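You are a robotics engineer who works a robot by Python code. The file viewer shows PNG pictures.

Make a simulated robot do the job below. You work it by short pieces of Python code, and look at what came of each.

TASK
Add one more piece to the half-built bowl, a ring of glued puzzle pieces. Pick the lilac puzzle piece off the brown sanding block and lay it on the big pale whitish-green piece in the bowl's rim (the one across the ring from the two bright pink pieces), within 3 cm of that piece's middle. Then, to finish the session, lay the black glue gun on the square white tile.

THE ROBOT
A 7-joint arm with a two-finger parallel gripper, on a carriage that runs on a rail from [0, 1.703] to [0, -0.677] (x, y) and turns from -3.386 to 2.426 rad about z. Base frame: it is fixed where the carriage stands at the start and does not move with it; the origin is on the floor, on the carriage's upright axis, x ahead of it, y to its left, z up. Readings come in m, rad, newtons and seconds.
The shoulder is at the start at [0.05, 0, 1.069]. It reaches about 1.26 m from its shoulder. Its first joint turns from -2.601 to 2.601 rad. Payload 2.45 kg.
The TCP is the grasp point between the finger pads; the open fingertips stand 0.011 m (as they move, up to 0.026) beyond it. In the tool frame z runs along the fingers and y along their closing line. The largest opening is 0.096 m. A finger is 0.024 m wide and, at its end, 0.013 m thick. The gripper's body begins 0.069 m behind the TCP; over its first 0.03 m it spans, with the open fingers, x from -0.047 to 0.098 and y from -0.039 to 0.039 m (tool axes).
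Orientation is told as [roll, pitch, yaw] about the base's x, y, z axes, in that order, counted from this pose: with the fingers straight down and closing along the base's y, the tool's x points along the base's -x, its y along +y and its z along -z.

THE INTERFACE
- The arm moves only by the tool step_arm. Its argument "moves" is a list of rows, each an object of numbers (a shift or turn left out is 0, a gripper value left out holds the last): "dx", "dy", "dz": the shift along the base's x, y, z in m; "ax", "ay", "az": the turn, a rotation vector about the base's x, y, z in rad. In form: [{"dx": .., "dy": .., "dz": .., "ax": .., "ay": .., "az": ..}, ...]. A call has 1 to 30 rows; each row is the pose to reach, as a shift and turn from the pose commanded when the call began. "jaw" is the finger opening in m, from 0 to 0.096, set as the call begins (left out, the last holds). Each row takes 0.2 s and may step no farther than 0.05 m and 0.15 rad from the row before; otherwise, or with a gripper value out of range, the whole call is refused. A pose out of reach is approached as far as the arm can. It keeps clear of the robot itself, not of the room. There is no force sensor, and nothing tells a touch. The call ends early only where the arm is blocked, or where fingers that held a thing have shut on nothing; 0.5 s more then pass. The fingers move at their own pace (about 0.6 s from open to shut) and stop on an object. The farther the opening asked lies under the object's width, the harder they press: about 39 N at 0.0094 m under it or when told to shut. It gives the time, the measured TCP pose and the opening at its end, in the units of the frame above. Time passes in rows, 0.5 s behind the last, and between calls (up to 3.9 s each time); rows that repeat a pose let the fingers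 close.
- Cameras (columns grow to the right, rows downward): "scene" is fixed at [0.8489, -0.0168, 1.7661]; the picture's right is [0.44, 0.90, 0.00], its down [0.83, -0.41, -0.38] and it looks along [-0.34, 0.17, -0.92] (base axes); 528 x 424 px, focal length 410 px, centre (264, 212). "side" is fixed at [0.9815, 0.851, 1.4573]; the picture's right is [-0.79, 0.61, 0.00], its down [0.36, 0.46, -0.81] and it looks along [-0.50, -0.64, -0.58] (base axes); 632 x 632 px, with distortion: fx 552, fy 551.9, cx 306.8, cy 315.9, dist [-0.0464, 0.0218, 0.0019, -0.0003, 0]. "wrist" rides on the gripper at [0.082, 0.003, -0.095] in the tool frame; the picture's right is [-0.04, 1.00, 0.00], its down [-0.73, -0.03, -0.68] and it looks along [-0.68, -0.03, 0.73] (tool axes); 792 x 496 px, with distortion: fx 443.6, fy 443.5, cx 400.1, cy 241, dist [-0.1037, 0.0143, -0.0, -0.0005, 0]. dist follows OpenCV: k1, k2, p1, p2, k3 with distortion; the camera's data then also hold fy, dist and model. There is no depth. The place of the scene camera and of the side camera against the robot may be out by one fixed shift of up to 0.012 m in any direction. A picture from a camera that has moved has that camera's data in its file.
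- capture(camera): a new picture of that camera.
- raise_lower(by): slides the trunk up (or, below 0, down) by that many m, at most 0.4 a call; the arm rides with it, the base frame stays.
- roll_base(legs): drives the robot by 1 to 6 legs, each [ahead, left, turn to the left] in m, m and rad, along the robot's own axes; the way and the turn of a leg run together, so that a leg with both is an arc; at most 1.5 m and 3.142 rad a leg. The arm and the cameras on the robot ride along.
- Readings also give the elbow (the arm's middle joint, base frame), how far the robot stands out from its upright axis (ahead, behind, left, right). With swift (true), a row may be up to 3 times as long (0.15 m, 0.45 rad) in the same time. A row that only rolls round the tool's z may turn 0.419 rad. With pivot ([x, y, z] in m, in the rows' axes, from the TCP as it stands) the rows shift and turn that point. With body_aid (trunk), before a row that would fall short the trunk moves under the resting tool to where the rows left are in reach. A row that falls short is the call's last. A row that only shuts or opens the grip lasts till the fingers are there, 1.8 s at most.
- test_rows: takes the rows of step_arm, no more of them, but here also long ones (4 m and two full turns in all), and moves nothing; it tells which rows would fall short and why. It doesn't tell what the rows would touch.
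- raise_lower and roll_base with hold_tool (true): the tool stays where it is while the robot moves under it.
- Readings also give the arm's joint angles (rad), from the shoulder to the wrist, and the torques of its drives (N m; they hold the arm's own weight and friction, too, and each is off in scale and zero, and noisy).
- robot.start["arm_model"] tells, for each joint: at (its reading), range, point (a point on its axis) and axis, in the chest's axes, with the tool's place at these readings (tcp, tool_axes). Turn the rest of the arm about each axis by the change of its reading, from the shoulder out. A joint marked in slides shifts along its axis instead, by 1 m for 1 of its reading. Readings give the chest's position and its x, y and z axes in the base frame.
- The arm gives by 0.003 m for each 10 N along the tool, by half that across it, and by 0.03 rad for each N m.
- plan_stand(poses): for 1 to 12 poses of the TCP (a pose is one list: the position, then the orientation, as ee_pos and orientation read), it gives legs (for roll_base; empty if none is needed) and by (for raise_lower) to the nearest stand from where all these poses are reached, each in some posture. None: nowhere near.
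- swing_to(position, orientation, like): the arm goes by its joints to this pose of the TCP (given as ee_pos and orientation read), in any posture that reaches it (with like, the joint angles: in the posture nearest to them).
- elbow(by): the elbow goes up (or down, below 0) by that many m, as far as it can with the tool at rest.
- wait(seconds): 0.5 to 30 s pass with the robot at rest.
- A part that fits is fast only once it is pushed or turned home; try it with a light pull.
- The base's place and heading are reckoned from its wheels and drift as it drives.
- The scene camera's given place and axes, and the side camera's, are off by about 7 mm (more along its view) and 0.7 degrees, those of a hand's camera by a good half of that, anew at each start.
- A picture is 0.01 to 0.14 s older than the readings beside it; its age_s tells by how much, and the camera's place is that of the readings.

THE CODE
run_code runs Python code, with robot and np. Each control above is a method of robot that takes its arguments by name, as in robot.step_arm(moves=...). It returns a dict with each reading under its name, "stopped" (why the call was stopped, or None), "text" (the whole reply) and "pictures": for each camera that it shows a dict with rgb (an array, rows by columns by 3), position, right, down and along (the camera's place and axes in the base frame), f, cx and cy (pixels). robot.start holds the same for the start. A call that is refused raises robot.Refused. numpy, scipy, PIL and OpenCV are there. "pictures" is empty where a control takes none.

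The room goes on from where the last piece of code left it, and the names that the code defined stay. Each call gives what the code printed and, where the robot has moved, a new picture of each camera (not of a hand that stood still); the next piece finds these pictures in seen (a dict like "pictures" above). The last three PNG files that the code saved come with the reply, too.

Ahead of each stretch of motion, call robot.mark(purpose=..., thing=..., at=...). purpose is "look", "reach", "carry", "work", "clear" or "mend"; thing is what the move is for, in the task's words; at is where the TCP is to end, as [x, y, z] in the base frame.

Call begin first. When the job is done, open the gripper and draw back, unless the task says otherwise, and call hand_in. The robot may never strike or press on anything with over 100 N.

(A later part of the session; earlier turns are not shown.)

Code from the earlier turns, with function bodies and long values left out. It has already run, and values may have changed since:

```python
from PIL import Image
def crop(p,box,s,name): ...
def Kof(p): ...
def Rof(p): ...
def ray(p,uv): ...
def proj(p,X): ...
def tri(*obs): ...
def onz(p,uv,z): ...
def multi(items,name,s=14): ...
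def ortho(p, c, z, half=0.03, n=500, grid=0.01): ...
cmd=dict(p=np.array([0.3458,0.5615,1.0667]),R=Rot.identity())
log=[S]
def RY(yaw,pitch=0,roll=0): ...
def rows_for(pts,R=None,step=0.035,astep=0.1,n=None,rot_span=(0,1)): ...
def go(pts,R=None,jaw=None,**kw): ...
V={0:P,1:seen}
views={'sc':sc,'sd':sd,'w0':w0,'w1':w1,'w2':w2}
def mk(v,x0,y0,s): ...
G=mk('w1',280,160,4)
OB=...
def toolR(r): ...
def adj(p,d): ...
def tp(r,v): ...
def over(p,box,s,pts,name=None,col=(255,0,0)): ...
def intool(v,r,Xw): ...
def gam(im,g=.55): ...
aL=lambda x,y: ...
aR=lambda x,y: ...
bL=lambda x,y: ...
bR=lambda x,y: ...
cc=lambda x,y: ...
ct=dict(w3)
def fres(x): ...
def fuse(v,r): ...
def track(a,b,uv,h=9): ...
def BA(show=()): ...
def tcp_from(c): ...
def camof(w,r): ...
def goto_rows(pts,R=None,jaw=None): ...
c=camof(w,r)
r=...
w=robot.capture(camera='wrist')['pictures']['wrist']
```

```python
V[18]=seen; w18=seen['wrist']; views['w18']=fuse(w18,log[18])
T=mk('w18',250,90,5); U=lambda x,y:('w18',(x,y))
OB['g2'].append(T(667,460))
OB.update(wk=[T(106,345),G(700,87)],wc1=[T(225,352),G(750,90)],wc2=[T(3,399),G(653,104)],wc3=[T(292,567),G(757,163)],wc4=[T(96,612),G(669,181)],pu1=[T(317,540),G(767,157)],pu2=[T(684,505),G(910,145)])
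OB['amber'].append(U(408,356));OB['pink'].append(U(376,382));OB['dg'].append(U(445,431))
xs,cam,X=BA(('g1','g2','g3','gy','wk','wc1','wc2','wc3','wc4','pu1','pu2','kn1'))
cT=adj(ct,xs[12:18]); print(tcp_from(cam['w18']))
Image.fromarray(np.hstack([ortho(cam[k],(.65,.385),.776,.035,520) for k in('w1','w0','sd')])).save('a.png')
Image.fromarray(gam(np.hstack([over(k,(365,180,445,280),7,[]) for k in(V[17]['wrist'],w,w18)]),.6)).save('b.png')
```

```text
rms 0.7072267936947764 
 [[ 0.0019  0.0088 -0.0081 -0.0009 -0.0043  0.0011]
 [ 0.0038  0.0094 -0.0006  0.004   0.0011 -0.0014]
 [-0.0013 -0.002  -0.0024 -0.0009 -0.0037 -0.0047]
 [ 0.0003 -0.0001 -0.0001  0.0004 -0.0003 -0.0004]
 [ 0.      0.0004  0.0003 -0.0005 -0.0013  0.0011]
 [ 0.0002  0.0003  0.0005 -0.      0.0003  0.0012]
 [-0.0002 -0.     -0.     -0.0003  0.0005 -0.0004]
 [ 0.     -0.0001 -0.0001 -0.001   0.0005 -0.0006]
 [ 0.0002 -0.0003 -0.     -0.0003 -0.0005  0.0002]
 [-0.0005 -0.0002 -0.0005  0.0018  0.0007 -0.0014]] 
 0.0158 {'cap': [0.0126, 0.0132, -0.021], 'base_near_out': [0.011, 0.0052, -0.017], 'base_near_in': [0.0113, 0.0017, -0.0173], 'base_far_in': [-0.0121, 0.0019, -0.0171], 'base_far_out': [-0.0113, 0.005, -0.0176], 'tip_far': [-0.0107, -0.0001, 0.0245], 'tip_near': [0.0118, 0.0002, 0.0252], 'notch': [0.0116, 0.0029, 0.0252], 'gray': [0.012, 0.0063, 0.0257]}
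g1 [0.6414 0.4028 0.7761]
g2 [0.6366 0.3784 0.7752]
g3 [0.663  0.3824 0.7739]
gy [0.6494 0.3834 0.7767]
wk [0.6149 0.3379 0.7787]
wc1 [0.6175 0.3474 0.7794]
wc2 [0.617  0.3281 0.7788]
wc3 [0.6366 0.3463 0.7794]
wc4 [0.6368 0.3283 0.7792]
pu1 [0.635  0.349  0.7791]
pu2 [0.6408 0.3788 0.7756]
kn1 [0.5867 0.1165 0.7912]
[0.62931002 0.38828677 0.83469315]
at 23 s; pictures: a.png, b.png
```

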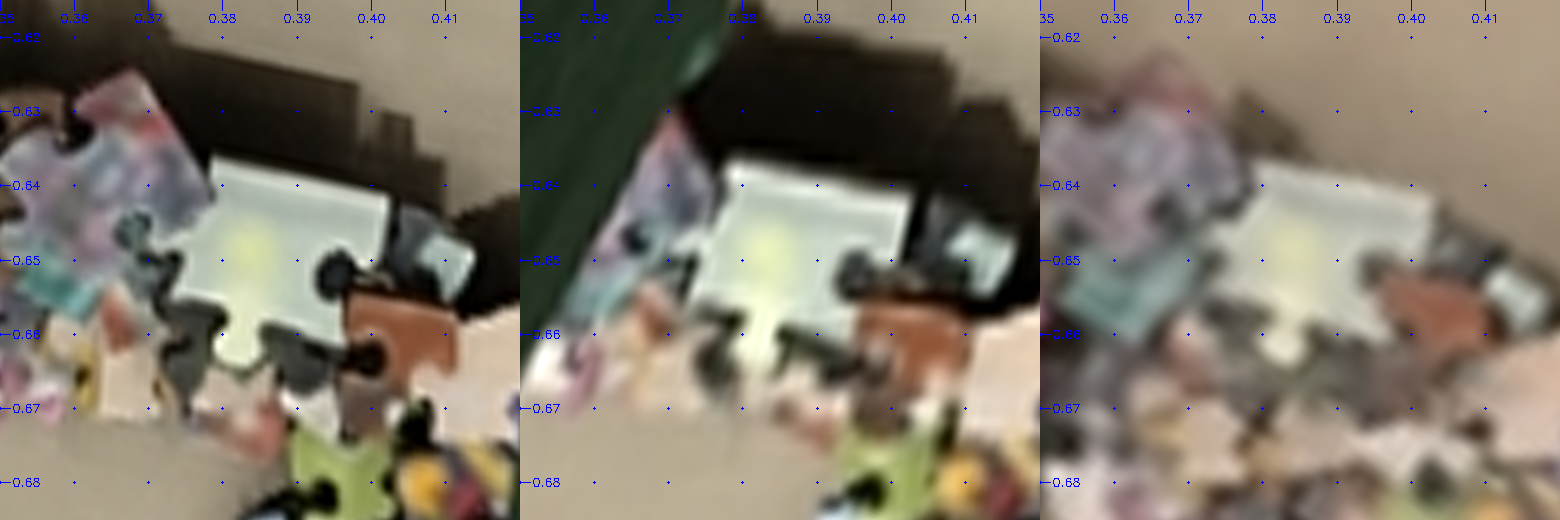

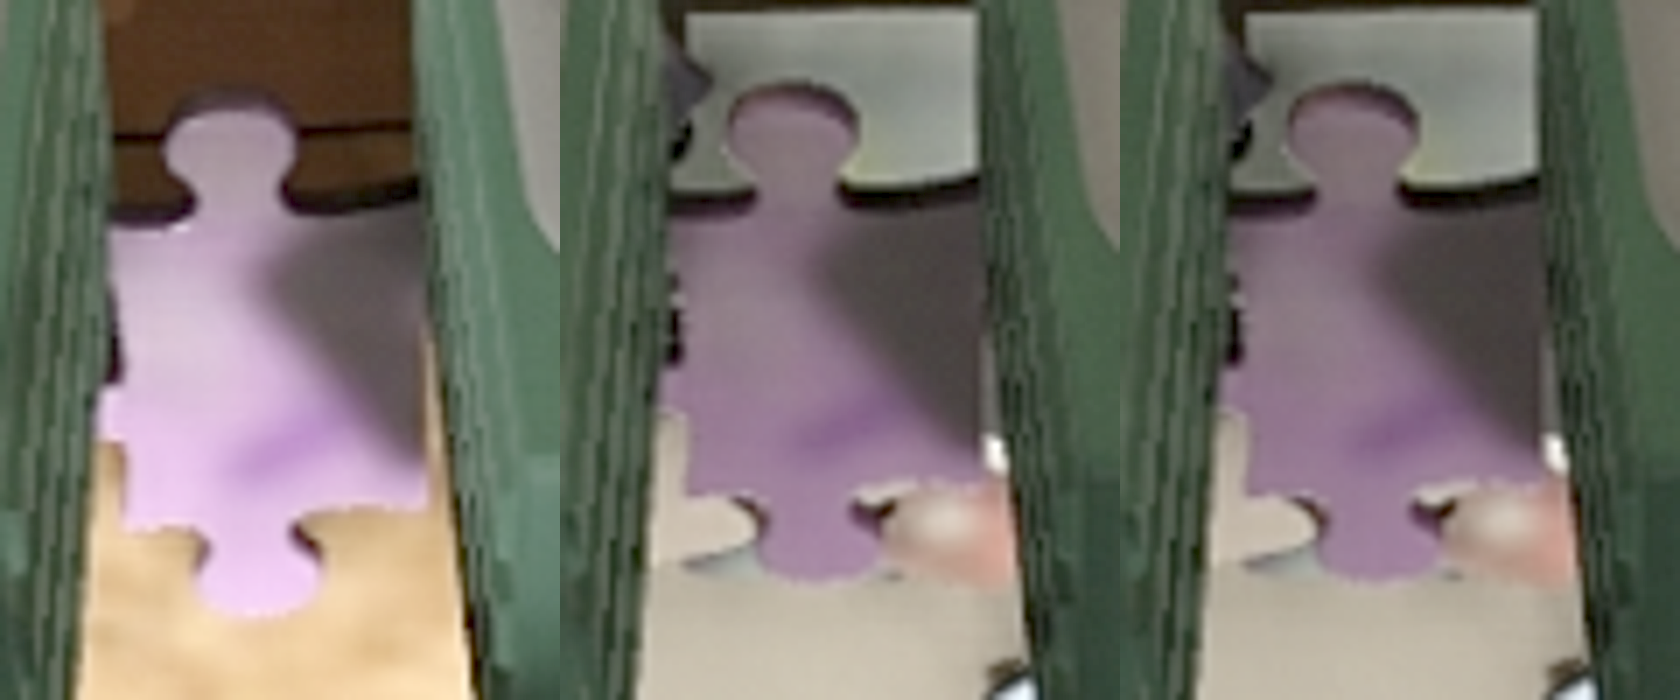

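```python
robot.mark(purpose='carry',thing='lilac puzzle piece',at=[0.6375,0.3897,0.8065])
r=goto_rows([(0.634,0.389,0.826),(0.637,0.3896,0.815),(0.6375,0.3897,0.809),(0.6375,0.3897,0.8066)])
w=robot.capture(camera='wrist')['pictures']['wrist']; s_=robot.capture(camera='side')['pictures']['side']
Image.fromarray(gam(np.hstack([over(w,(335,140,475,290),6,[]),over(s_,(260,405,335,480),12,[])]),.6)).save('a.png')
```

```text
19 cmd [0.6375 0.3897 0.8066] None 24.3 [0.6366, 0.3911, 0.8054] [0.001, 0.205, -0.195] 0.0153 [1.59, 23.59, -4.6, -1.13, -0.15, -0.31, 0.16]
at 24 s; pictures: scene, wrist, side, a.png
```

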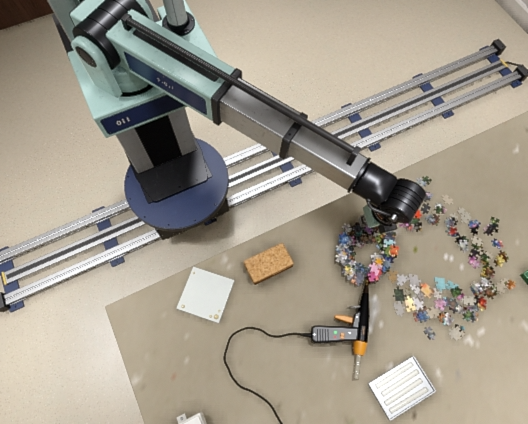

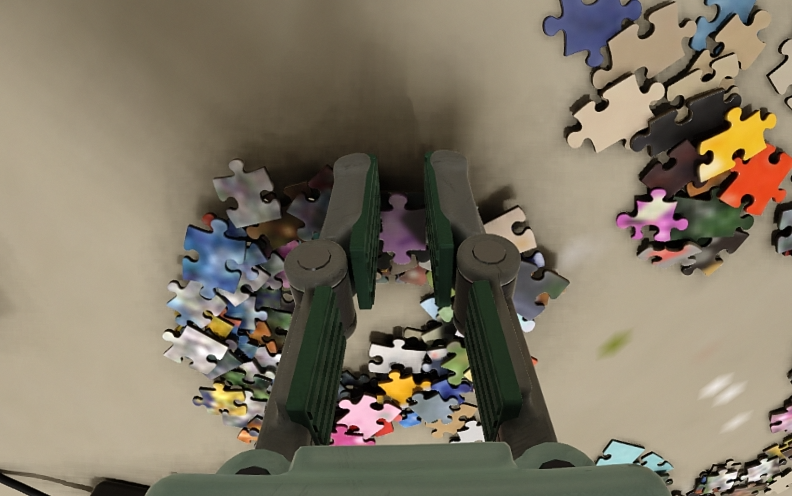

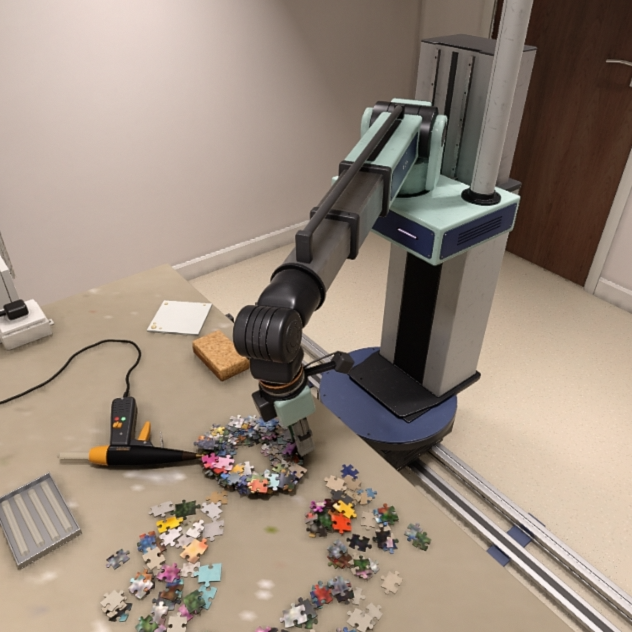

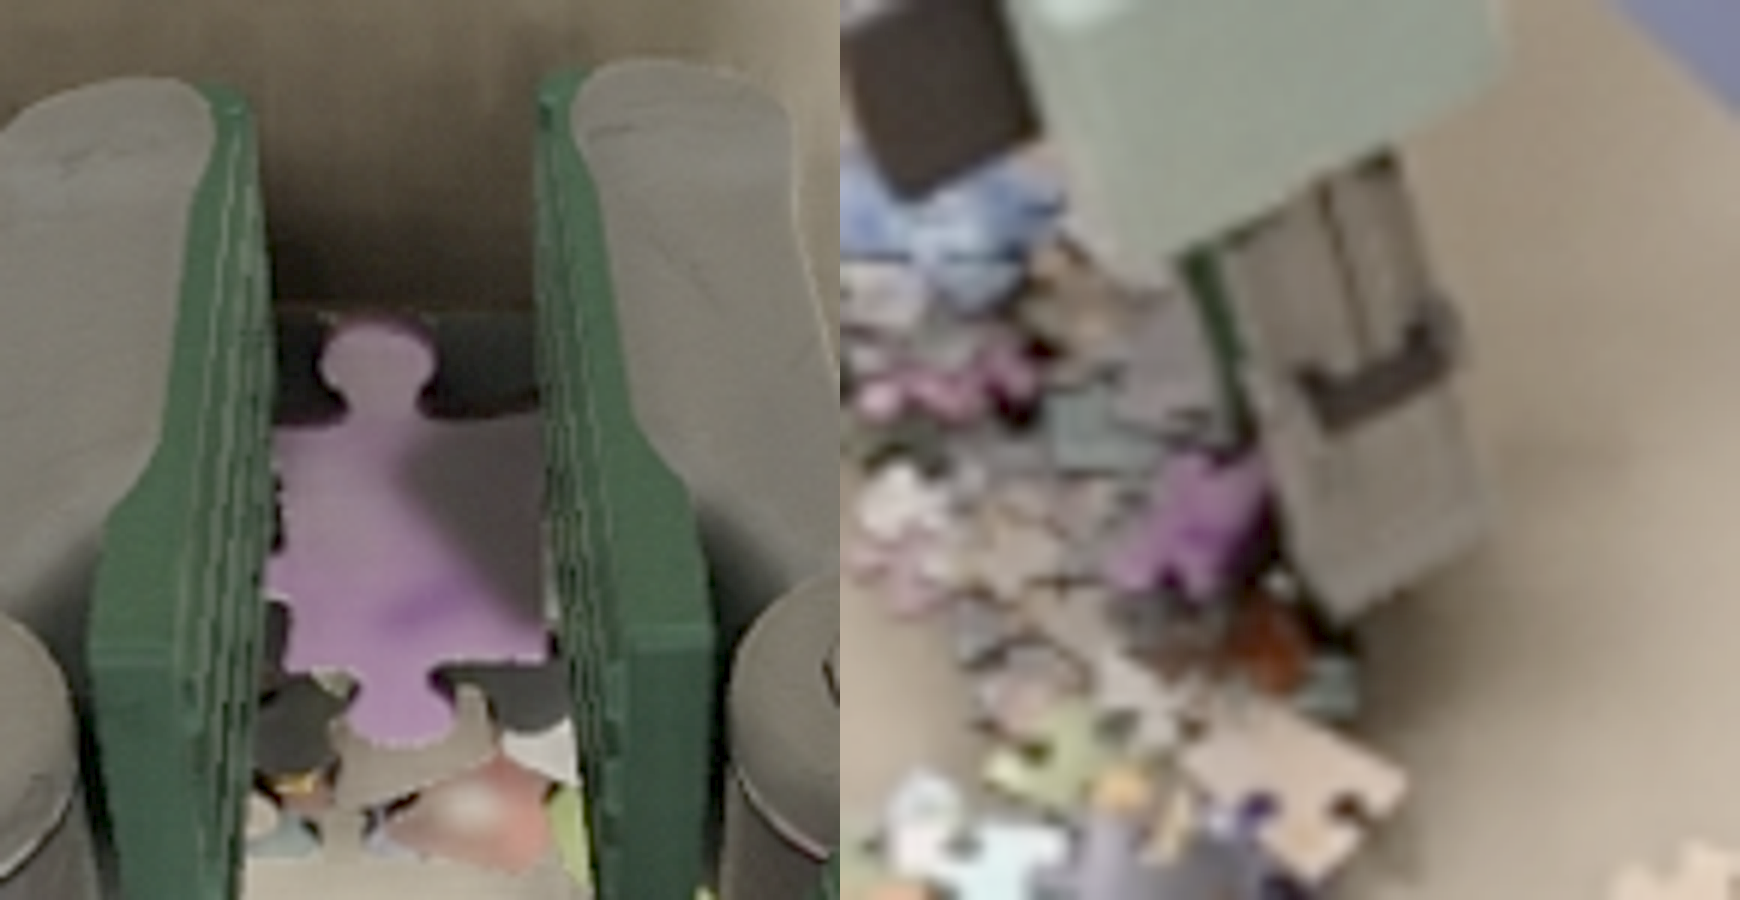

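```python
V[19]=seen
robot.mark(purpose='clear',thing='lilac puzzle piece',at=[0.636,0.388,0.865])
r=goto_rows([(0.6375,0.3897,0.8066),(0.6375,0.3897,0.8072),(0.637,0.3897,0.812),(0.635,0.3897,0.828),(0.635,0.389,0.85),(0.636,0.388,0.865)],jaw=0.022)
w=robot.capture(camera='wrist')['pictures']['wrist']; s_=robot.capture(camera='side')['pictures']['side']
Image.fromarray(gam(np.hstack([over(w,(335,90,475,240),6,[]),over(s_,(260,410,335,485),12,[])]),.7)).save('a.png')
```

```text
20 cmd [0.636 0.388 0.865] None 26.2 [0.6359, 0.3891, 0.8644] [0.001, 0.204, -0.196] 0.0219 [2.29, 26.72, -0.69, 1.85, 0.06, -0.46, 0.12]
at 26 s; pictures: scene, wrist, side, a.png
```

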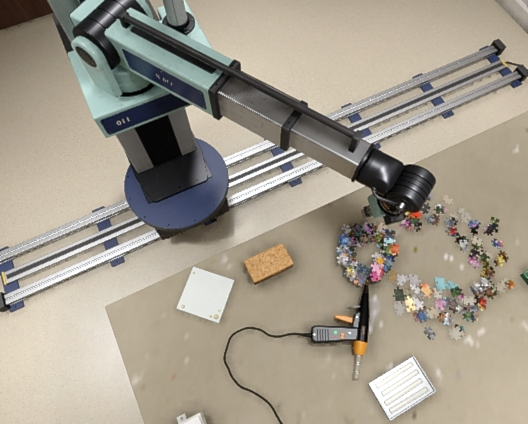

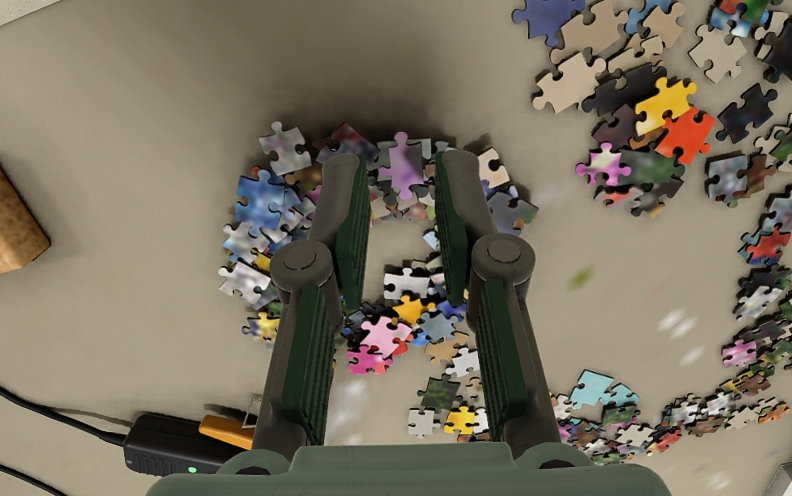

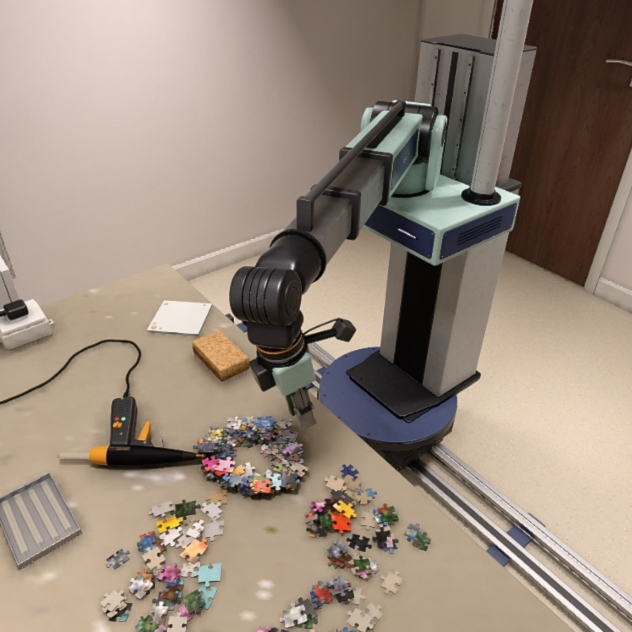

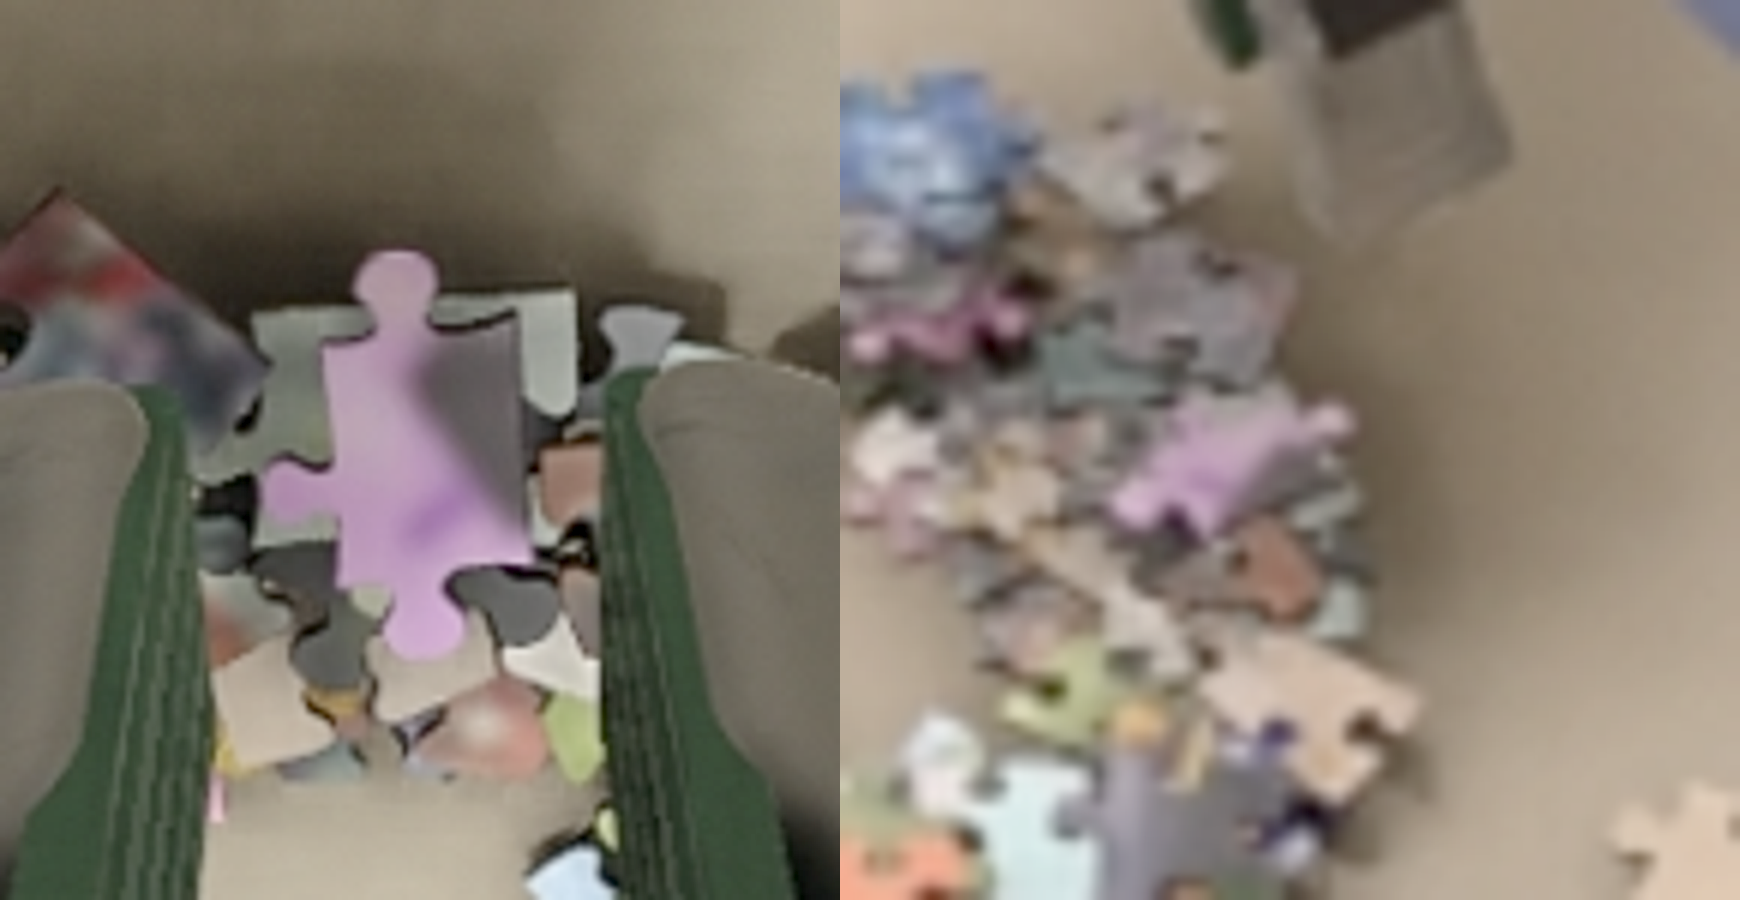

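```python
V[20]=seen
sc2=adj(seen['scene'],xs[:6]); sd2=adj(seen['side'],xs[6:12]); c20=camof(seen['wrist'],log[20])
Image.fromarray(gam(np.hstack([ortho(c,(.85,.225),.778,.125,800,.02) for c in(sc2,sd2)]),.7)).save('a.png')
Image.fromarray(np.hstack([ortho(c,(.80,.03),.763,.36,850,.05) for c in(sc2,sd2)])).save('b.png')
Image.fromarray(gam(np.hstack([ortho(c,(.70,.35),.777,.09,600,.02) for c in(cam['sd'],sd2,c20)]),.7)).save('c.png')
```

```text
at 26 s; pictures: a.png, b.png, c.png
```

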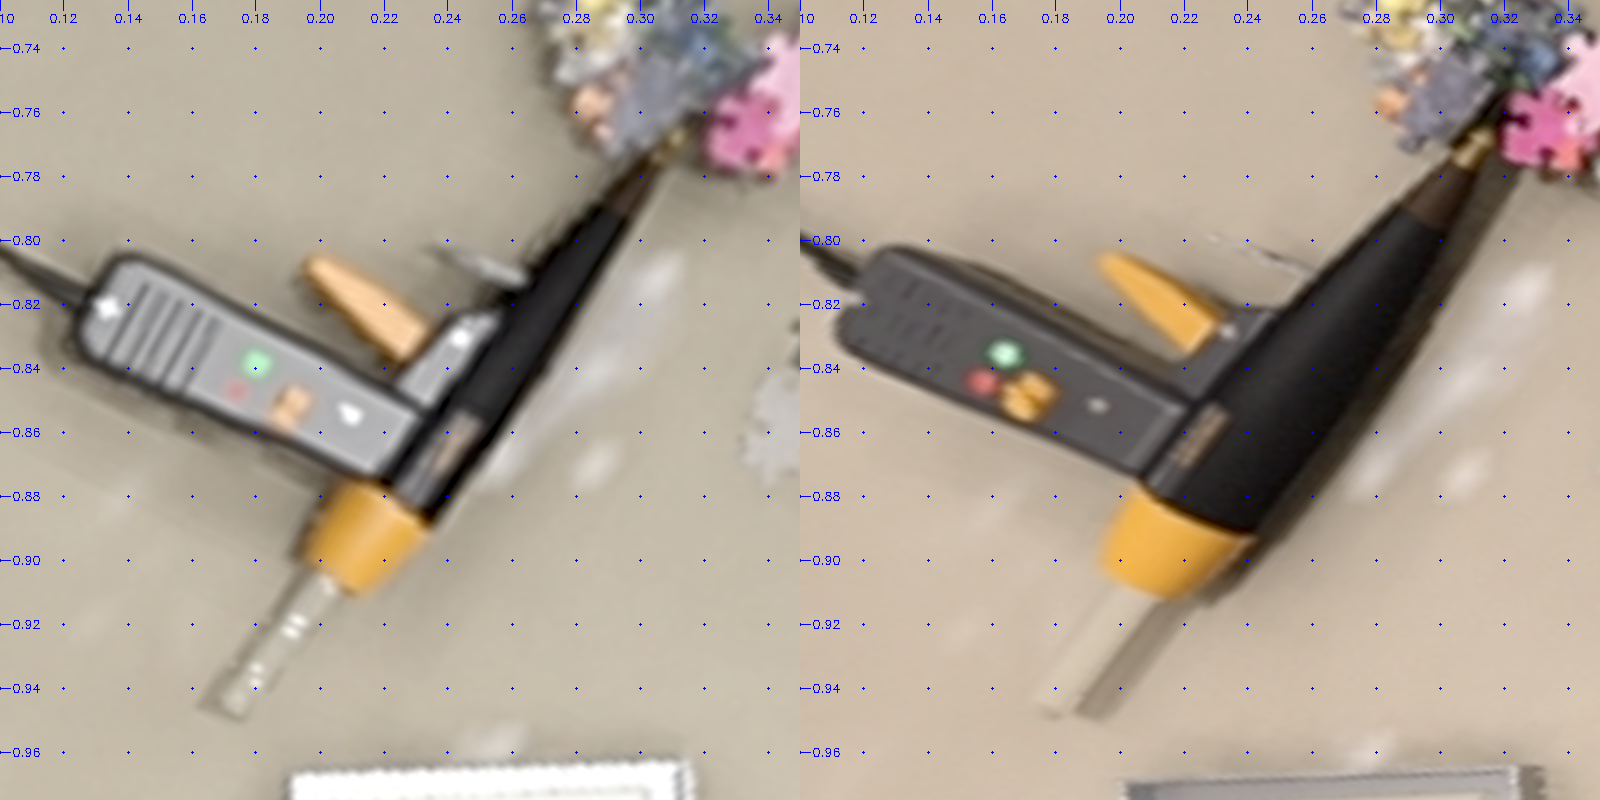

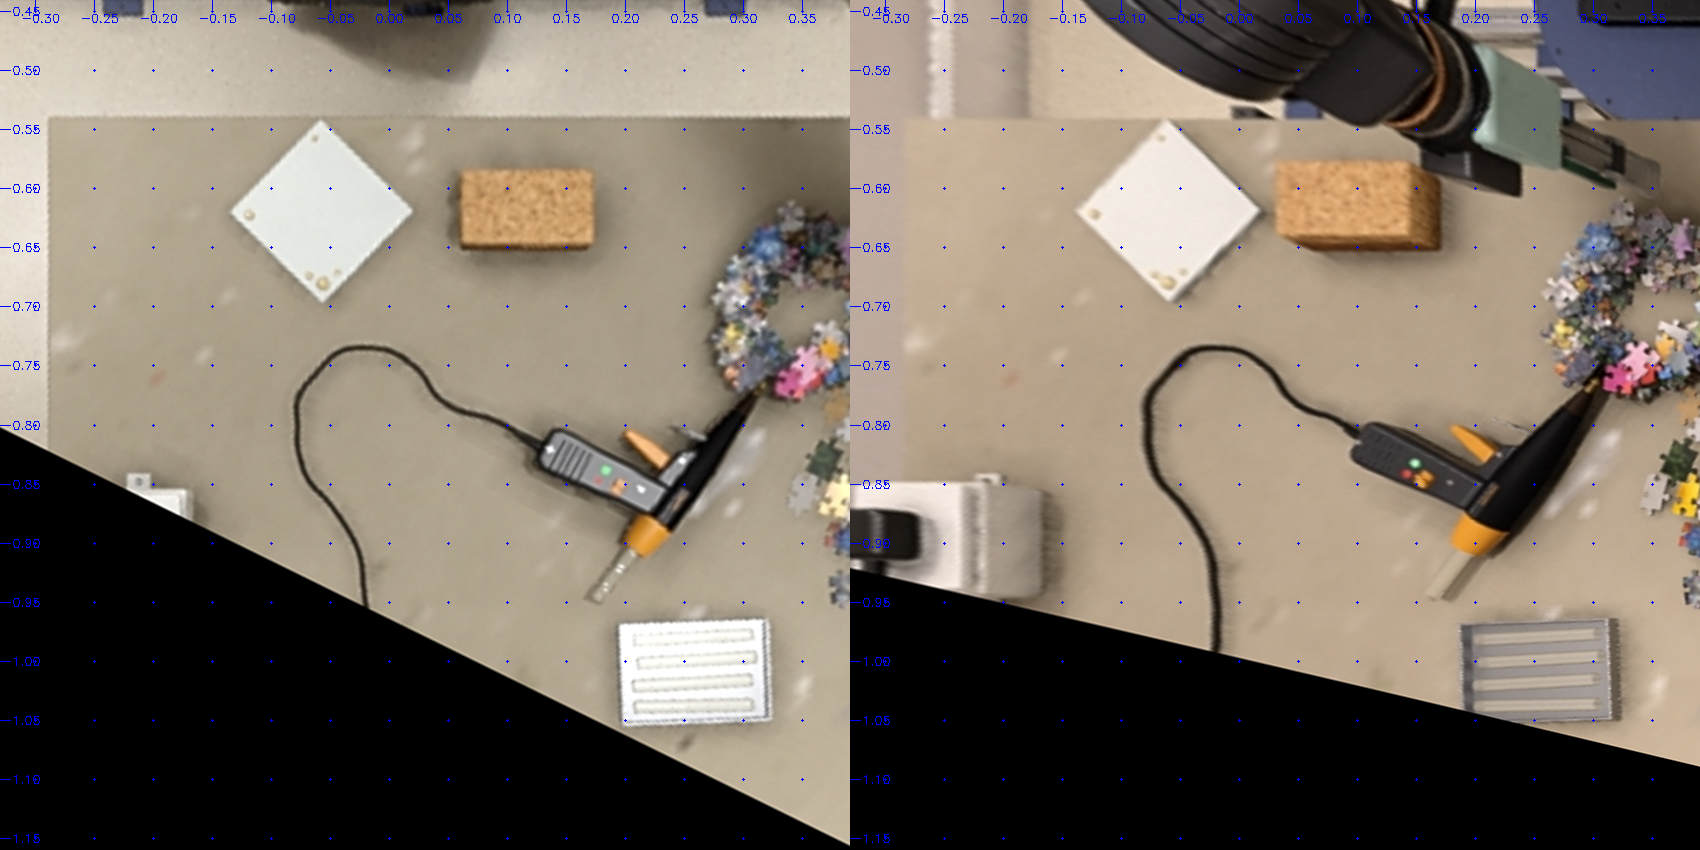

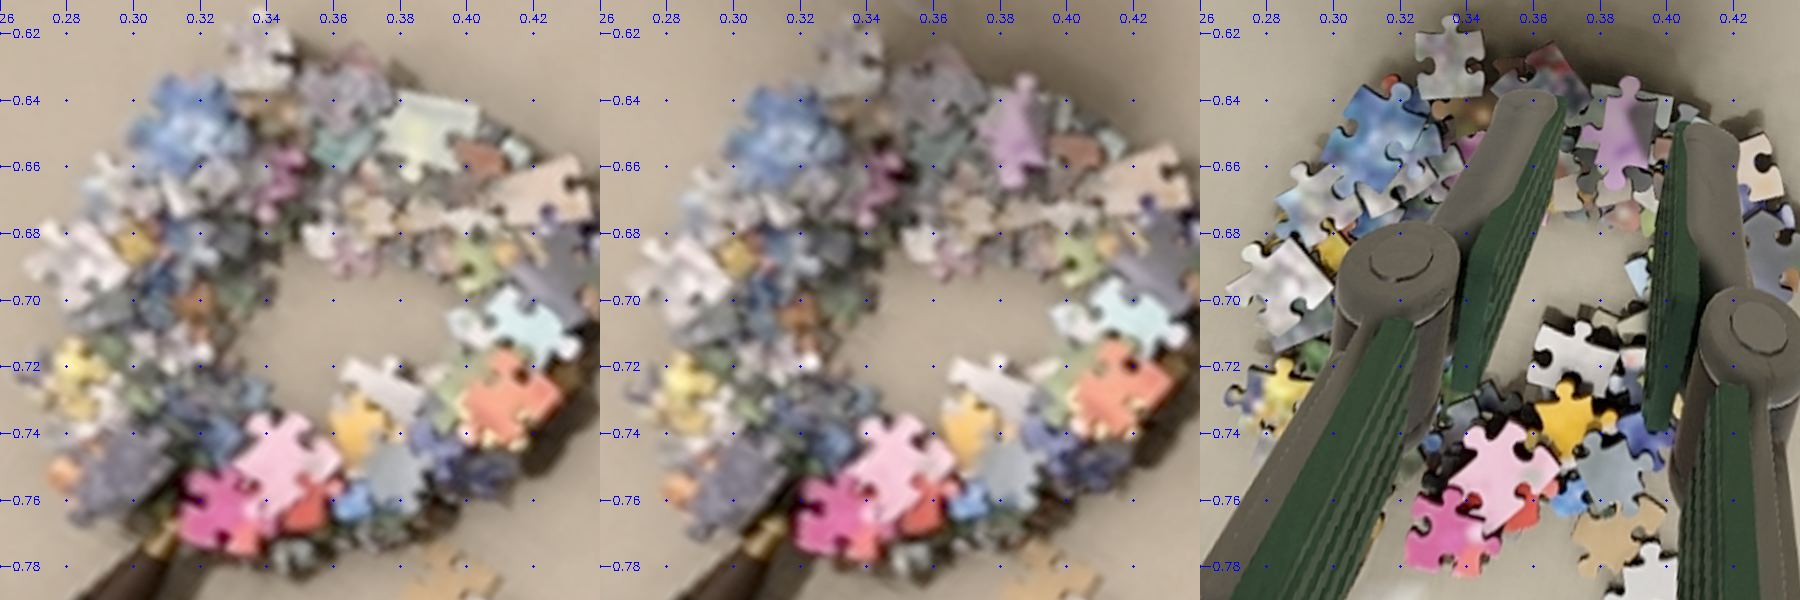

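```python
h=X['s1']-X['s3'];h[2]=0;h/=np.linalg.norm(h);yawg=np.degrees(np.arctan2(h[1],h[0]));g=X['s3']+0.036*h;print(h,yawg,g)
robot.mark(purpose='reach',thing='black glue gun',at=[float(g[0]),float(g[1]),0.791])
pts=[(0.74,0.275,0.885),(g[0]-.004,g[1]+.004,0.865),(g[0],g[1],0.845)]
print(robot.test_rows(moves=rows_for(pts,RY(yawg),n=14,rot_span=(0,.95))[0])['text'])
r=go(pts,RY(yawg),jaw=0.05,n=14,rot_span=(0,.95))
w=robot.capture(camera='wrist')['pictures']['wrist']; c=camof(w,r)
Image.fromarray(gam(ortho(c,(.835,.19),.7916,.075,1000,.01),.6)).save('a.png')
```

```text
[0.40049536 0.91629879 0.        ] 66.3908506282275 [0.83614221 0.16459919 0.79169026]
every row is in reach
21 cmd [0.8361 0.1646 0.845 ]
t: 29.5
ee_pos: [0.8347, 0.1643, 0.8428]
orientation: [-0.002, -0.001, 1.163]
width: 0.0498
joint angles: [-0.208, 1.56, 0.178, 0.164, -0.002, -1.557, -0.955]
joint torques: [1.58, 28.82, -1.89, 0.85, -0.31, -0.08, 0.16]
elbow: [0.7376, 0.1458, 1.0622]
joints allow a turn about the tool's z of: [3.84, -1.92]
trunk travel left (down, up): [-0.574, 0.136]
robot x, y, heading: [-0.0022, 0.0018, -0.001]
stands out: [0.879, 0.267, 1.913, 0.887]
chest position: [-0.0004, 0.0001, 1.0691]
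chest axes: [[1.0, 0.0, 0.0001], [0.0, 1.0, 0.0], [-0.0001, 0.0, 1.0]]
at 29 s; pictures: scene, wrist, side, a.png
```

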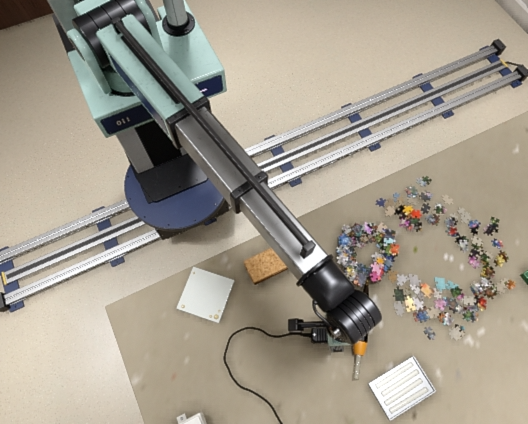

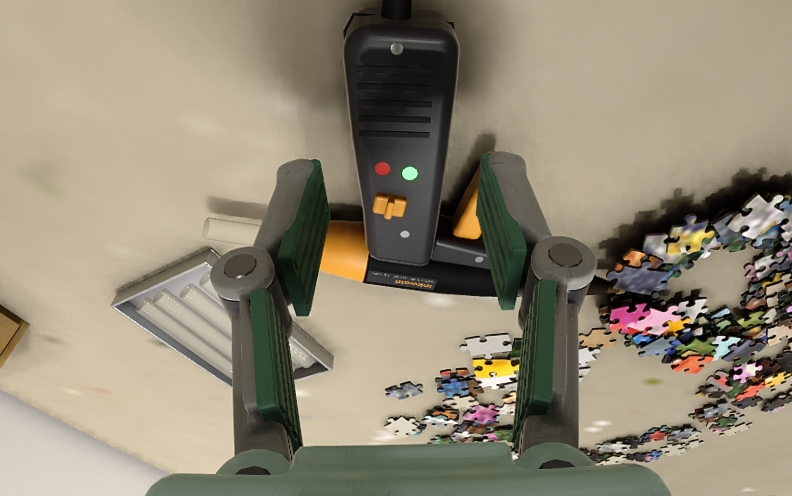

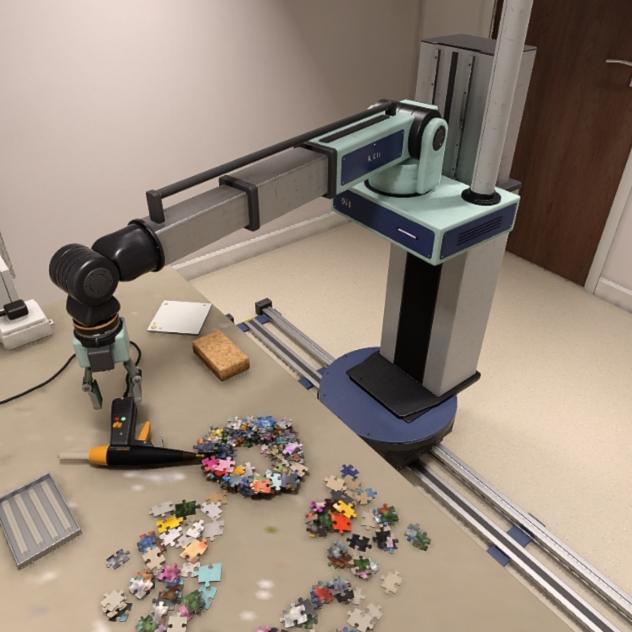

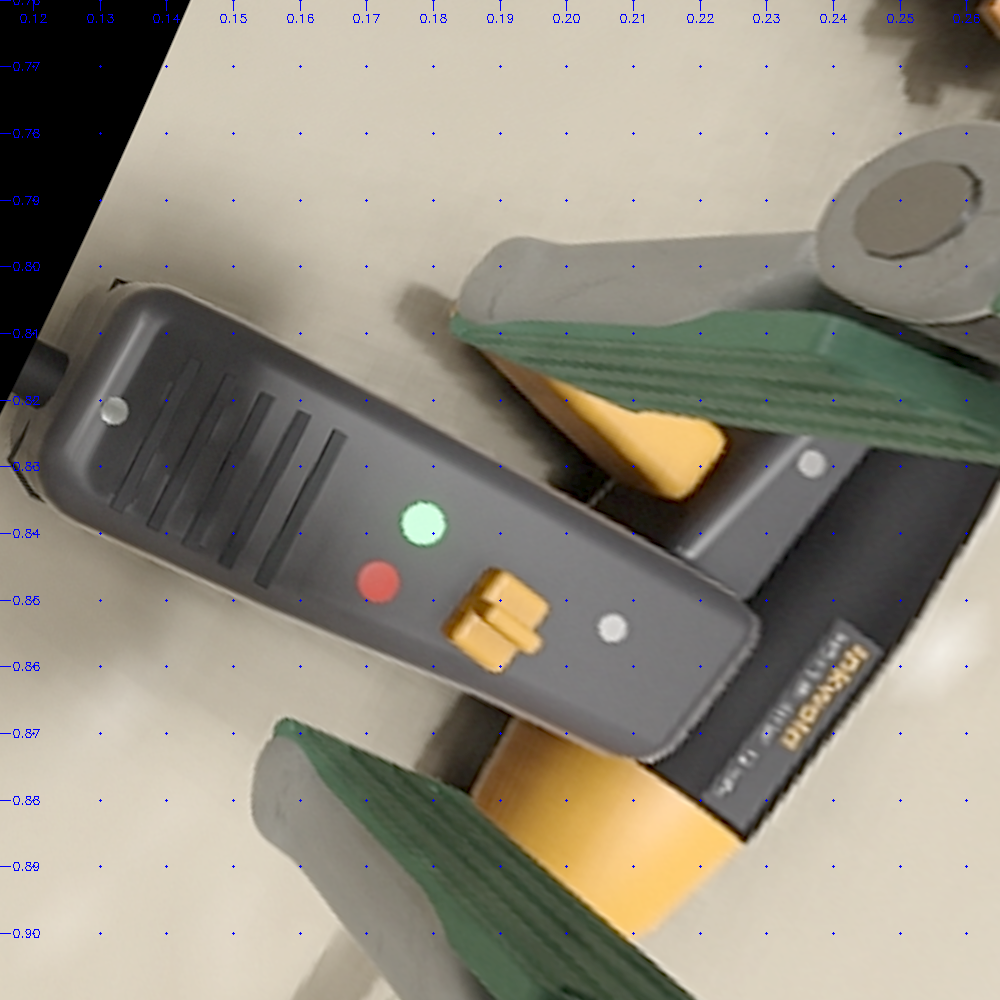

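```python
V[21]=seen
r=go([(0.835,0.1632,0.822),(0.835,0.163,0.7933)],RY(64),n=4,rot_span=(0,.5))
zg=r['ee_pos'][2]
wa=robot.capture(camera='wrist')['pictures']['wrist']
if r['stopped'] is None and zg<0.7945:
    r=robot.step_arm(moves=[{}],jaw=0.026); log.append(r); print(r['width'],r['ee_pos'],r['joint torques'])
w=robot.capture(camera='wrist')['pictures']['wrist']
Image.fromarray(gam(np.hstack([over(k,(250,60,650,420),2,[]) for k in(wa,w)]),.6)).save('a.png')
```

```text
22 cmd [0.835  0.163  0.7933]
t: 30.8
ee_pos: [0.8345, 0.1635, 0.7921]
orientation: [-0.001, -0.001, 1.117]
width: 0.0498
joint angles: [-0.206, 1.496, 0.178, 0.164, -0.002, -1.494, -0.909]
joint torques: [1.97, 28.3, -4.11, -0.35, -0.18, -0.04, 0.12]
elbow: [0.7363, 0.1463, 1.0182]
joints allow a turn about the tool's z of: [3.84, -2.094]
trunk travel left (down, up): [-0.574, 0.136]
robot x, y, heading: [-0.0022, 0.0018, -0.001]
stands out: [0.878, 0.267, 1.913, 0.887]
chest position: [-0.0004, 0.0001, 1.0691]
chest axes: [[1.0, 0.0, 0.0], [0.0, 1.0, 0.0], [0.0, 0.0, 1.0]]
0.0392 [0.8345, 0.1635, 0.7922] [1.75, 28.45, -4.68, -1.41, -0.16, -0.22, 0.16]
at 32 s; pictures: scene, wrist, side, a.png
```

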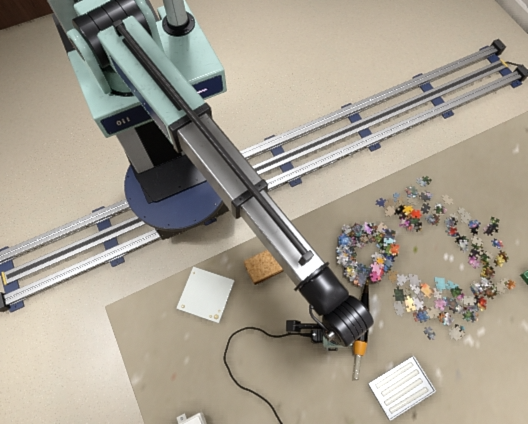

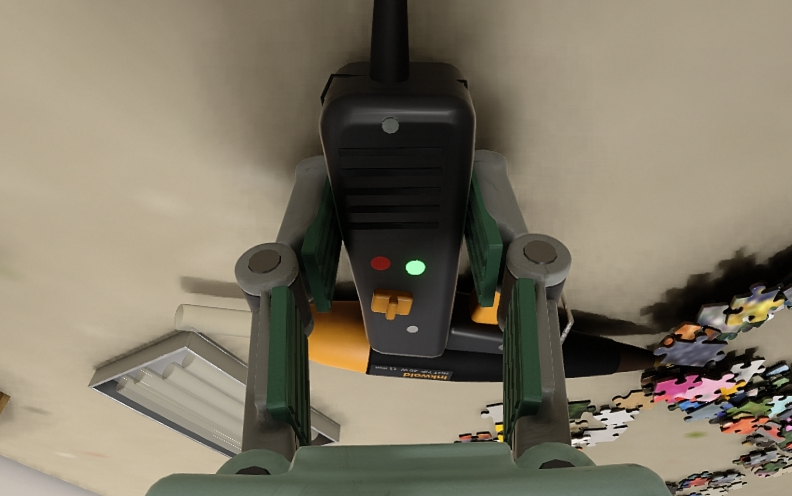

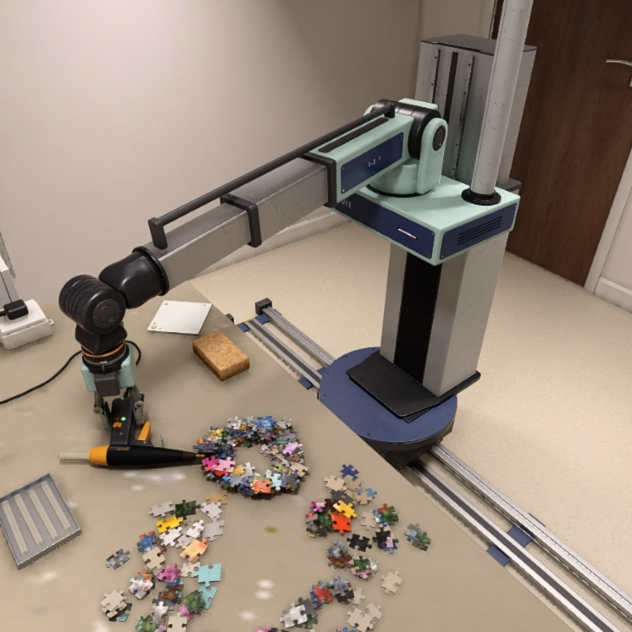

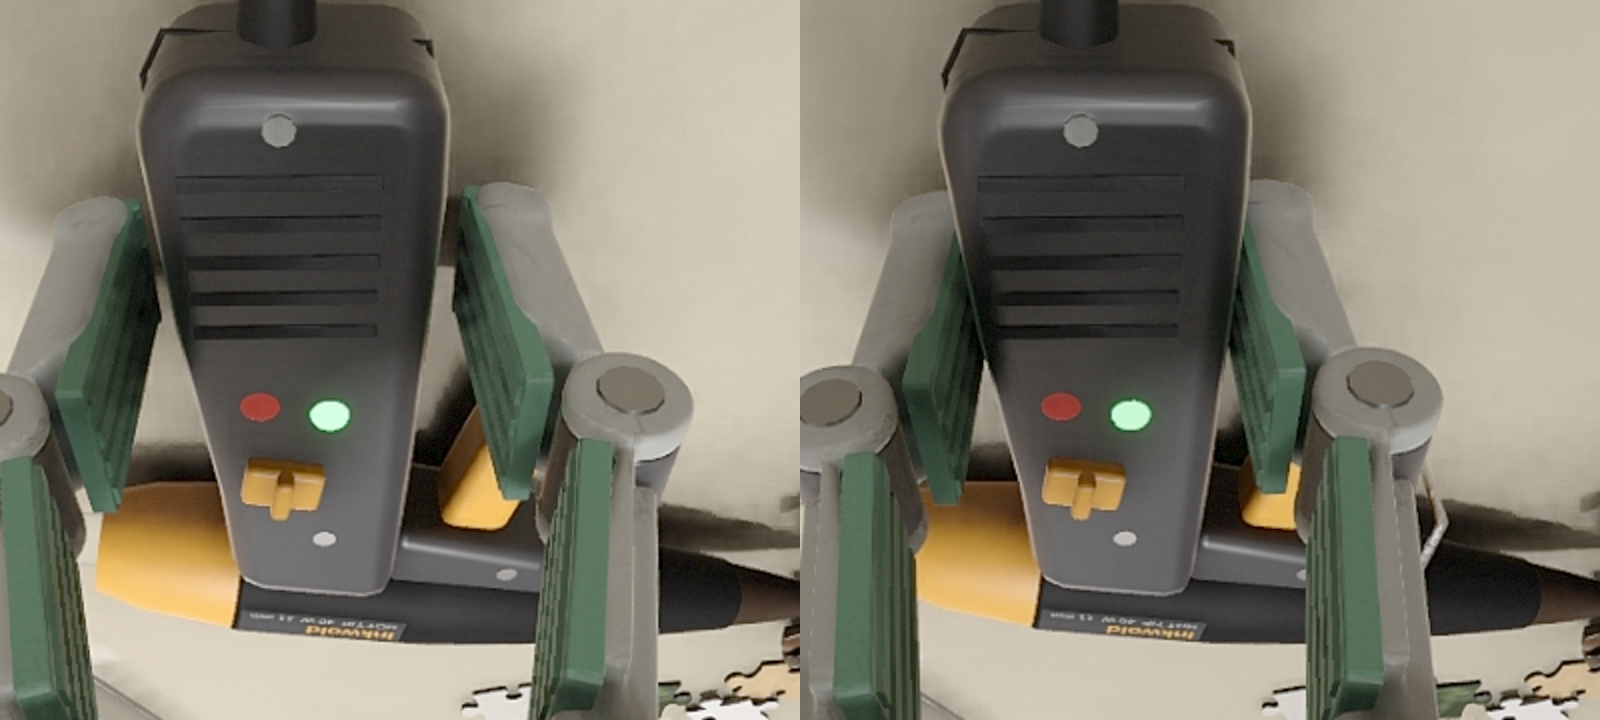

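```python
V[23]=seen
tc=np.mean([X[k] for k in('t1','t2','t3','t4')],0); ref=np.array([0.843,0.213]); g0=cmd['p'].copy()
dest=np.r_[g0[:2]+tc[:2]-ref,g0[2]+0.0058]; print(tc,dest)
robot.mark(purpose='carry',thing='black glue gun',at=[float(v) for v in dest])
r=goto_rows([g0+d for d in([.003,-.002,.001],[.009,-.0058,.0025],[.014,-.009,.006],[.015,-.011,.02],[.012,-.016,.042],[.002,-.028,.06])])
w=robot.capture(camera='wrist')['pictures']['wrist']
for u in((390.,125.),(415.,267.),(412.,329.),(425.,375.)): print(u,track(V[23]['wrist'],w,u))
```

```text
[ 0.61951346 -0.0570631   0.76539523] [ 0.61151346 -0.1070631   0.7991    ]
24 cmd [0.837  0.135  0.8533] None 33.2 [0.8359, 0.1354, 0.8523] [-0.005, 0.002, 1.116] 0.0392 [1.79, 30.56, -0.61, 1.79, -0.22, -0.16, 0.17]
(390.0, 125.0) ((390.0, 125.125), 0.98525470495224)
(415.0, 267.0) ((415.0, 267.0), 0.9982929825782776)
(412.0, 329.0) ((411.875, 328.875), 0.9963063597679138)
(425.0, 375.0) ((425.0, 374.875), 0.990512490272522)
at 33 s; pictures: scene, wrist, side
```

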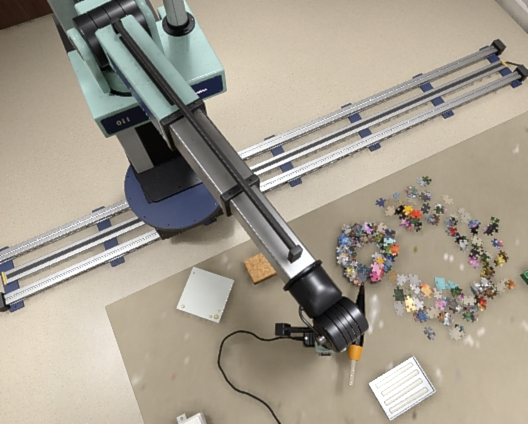

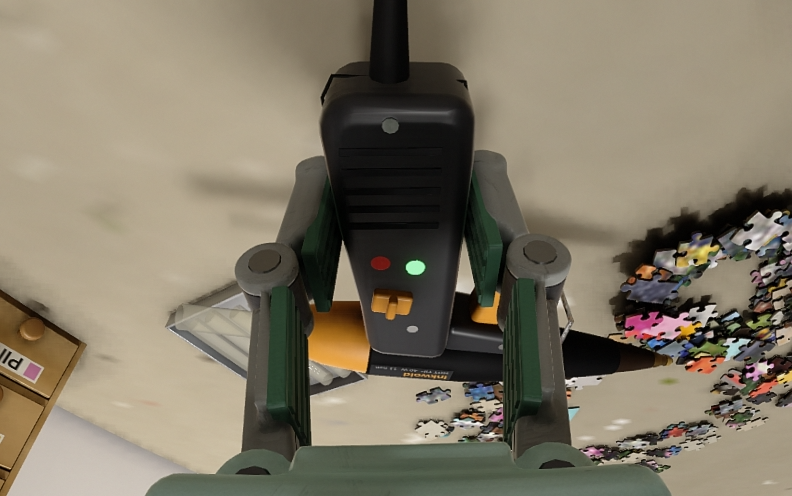

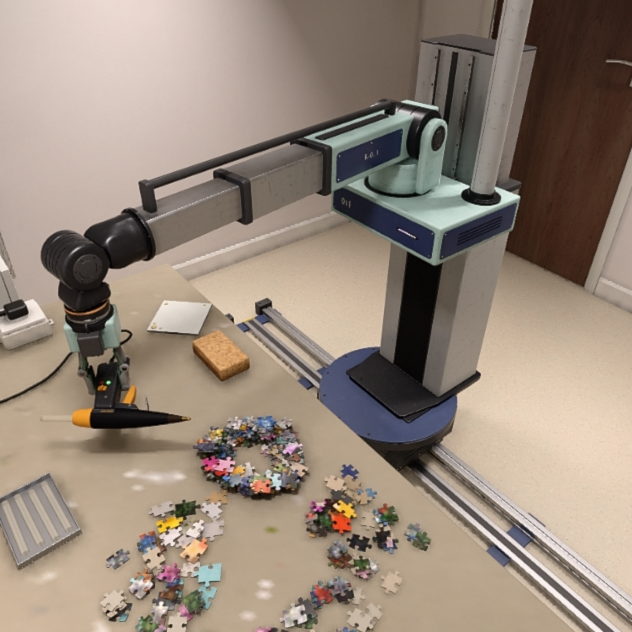

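```python
V[24]=seen
r=go([(0.795,0.02,0.862),(0.715,-0.078,0.858),(0.630,-0.105,0.845),(dest[0],dest[1],0.822)],n=13)
s1_=adj(robot.capture(camera='scene')['pictures']['scene'],xs[:6]); s2_=adj(robot.capture(camera='side')['pictures']['side'],xs[6:12])
T4=[X[k] for k in('t1','t2','t3','t4')]
Image.fromarray(np.hstack([over(s1_,(100,220,300,420),4,T4),over(s2_,(60,220,260,420),4,T4)])).save('a.png')
```

```text
25 cmd [ 0.6115 -0.1071  0.822 ]
t: 36.4
ee_pos: [0.6118, -0.1067, 0.8215]
orientation: [-0.005, 0.004, 1.116]
width: 0.0392
joint angles: [0.187, 1.515, 0.063, 0.049, -0.003, -1.513, -1.304]
joint torques: [2.44, 21.57, -3.58, -0.37, -0.16, -0.09, 0.13]
elbow: [0.5117, -0.089, 1.0447]
joints allow a turn about the tool's z of: [4.189, -1.571]
trunk travel left (down, up): [-0.574, 0.136]
robot x, y, heading: [-0.0022, 0.0018, -0.001]
stands out: [0.655, 0.267, 1.913, 0.887]
chest position: [-0.0003, 0.0001, 1.0691]
chest axes: [[1.0, 0.0, -0.0002], [0.0, 1.0, 0.0], [0.0002, 0.0, 1.0]]
at 36 s; pictures: scene, wrist, side, a.png
```

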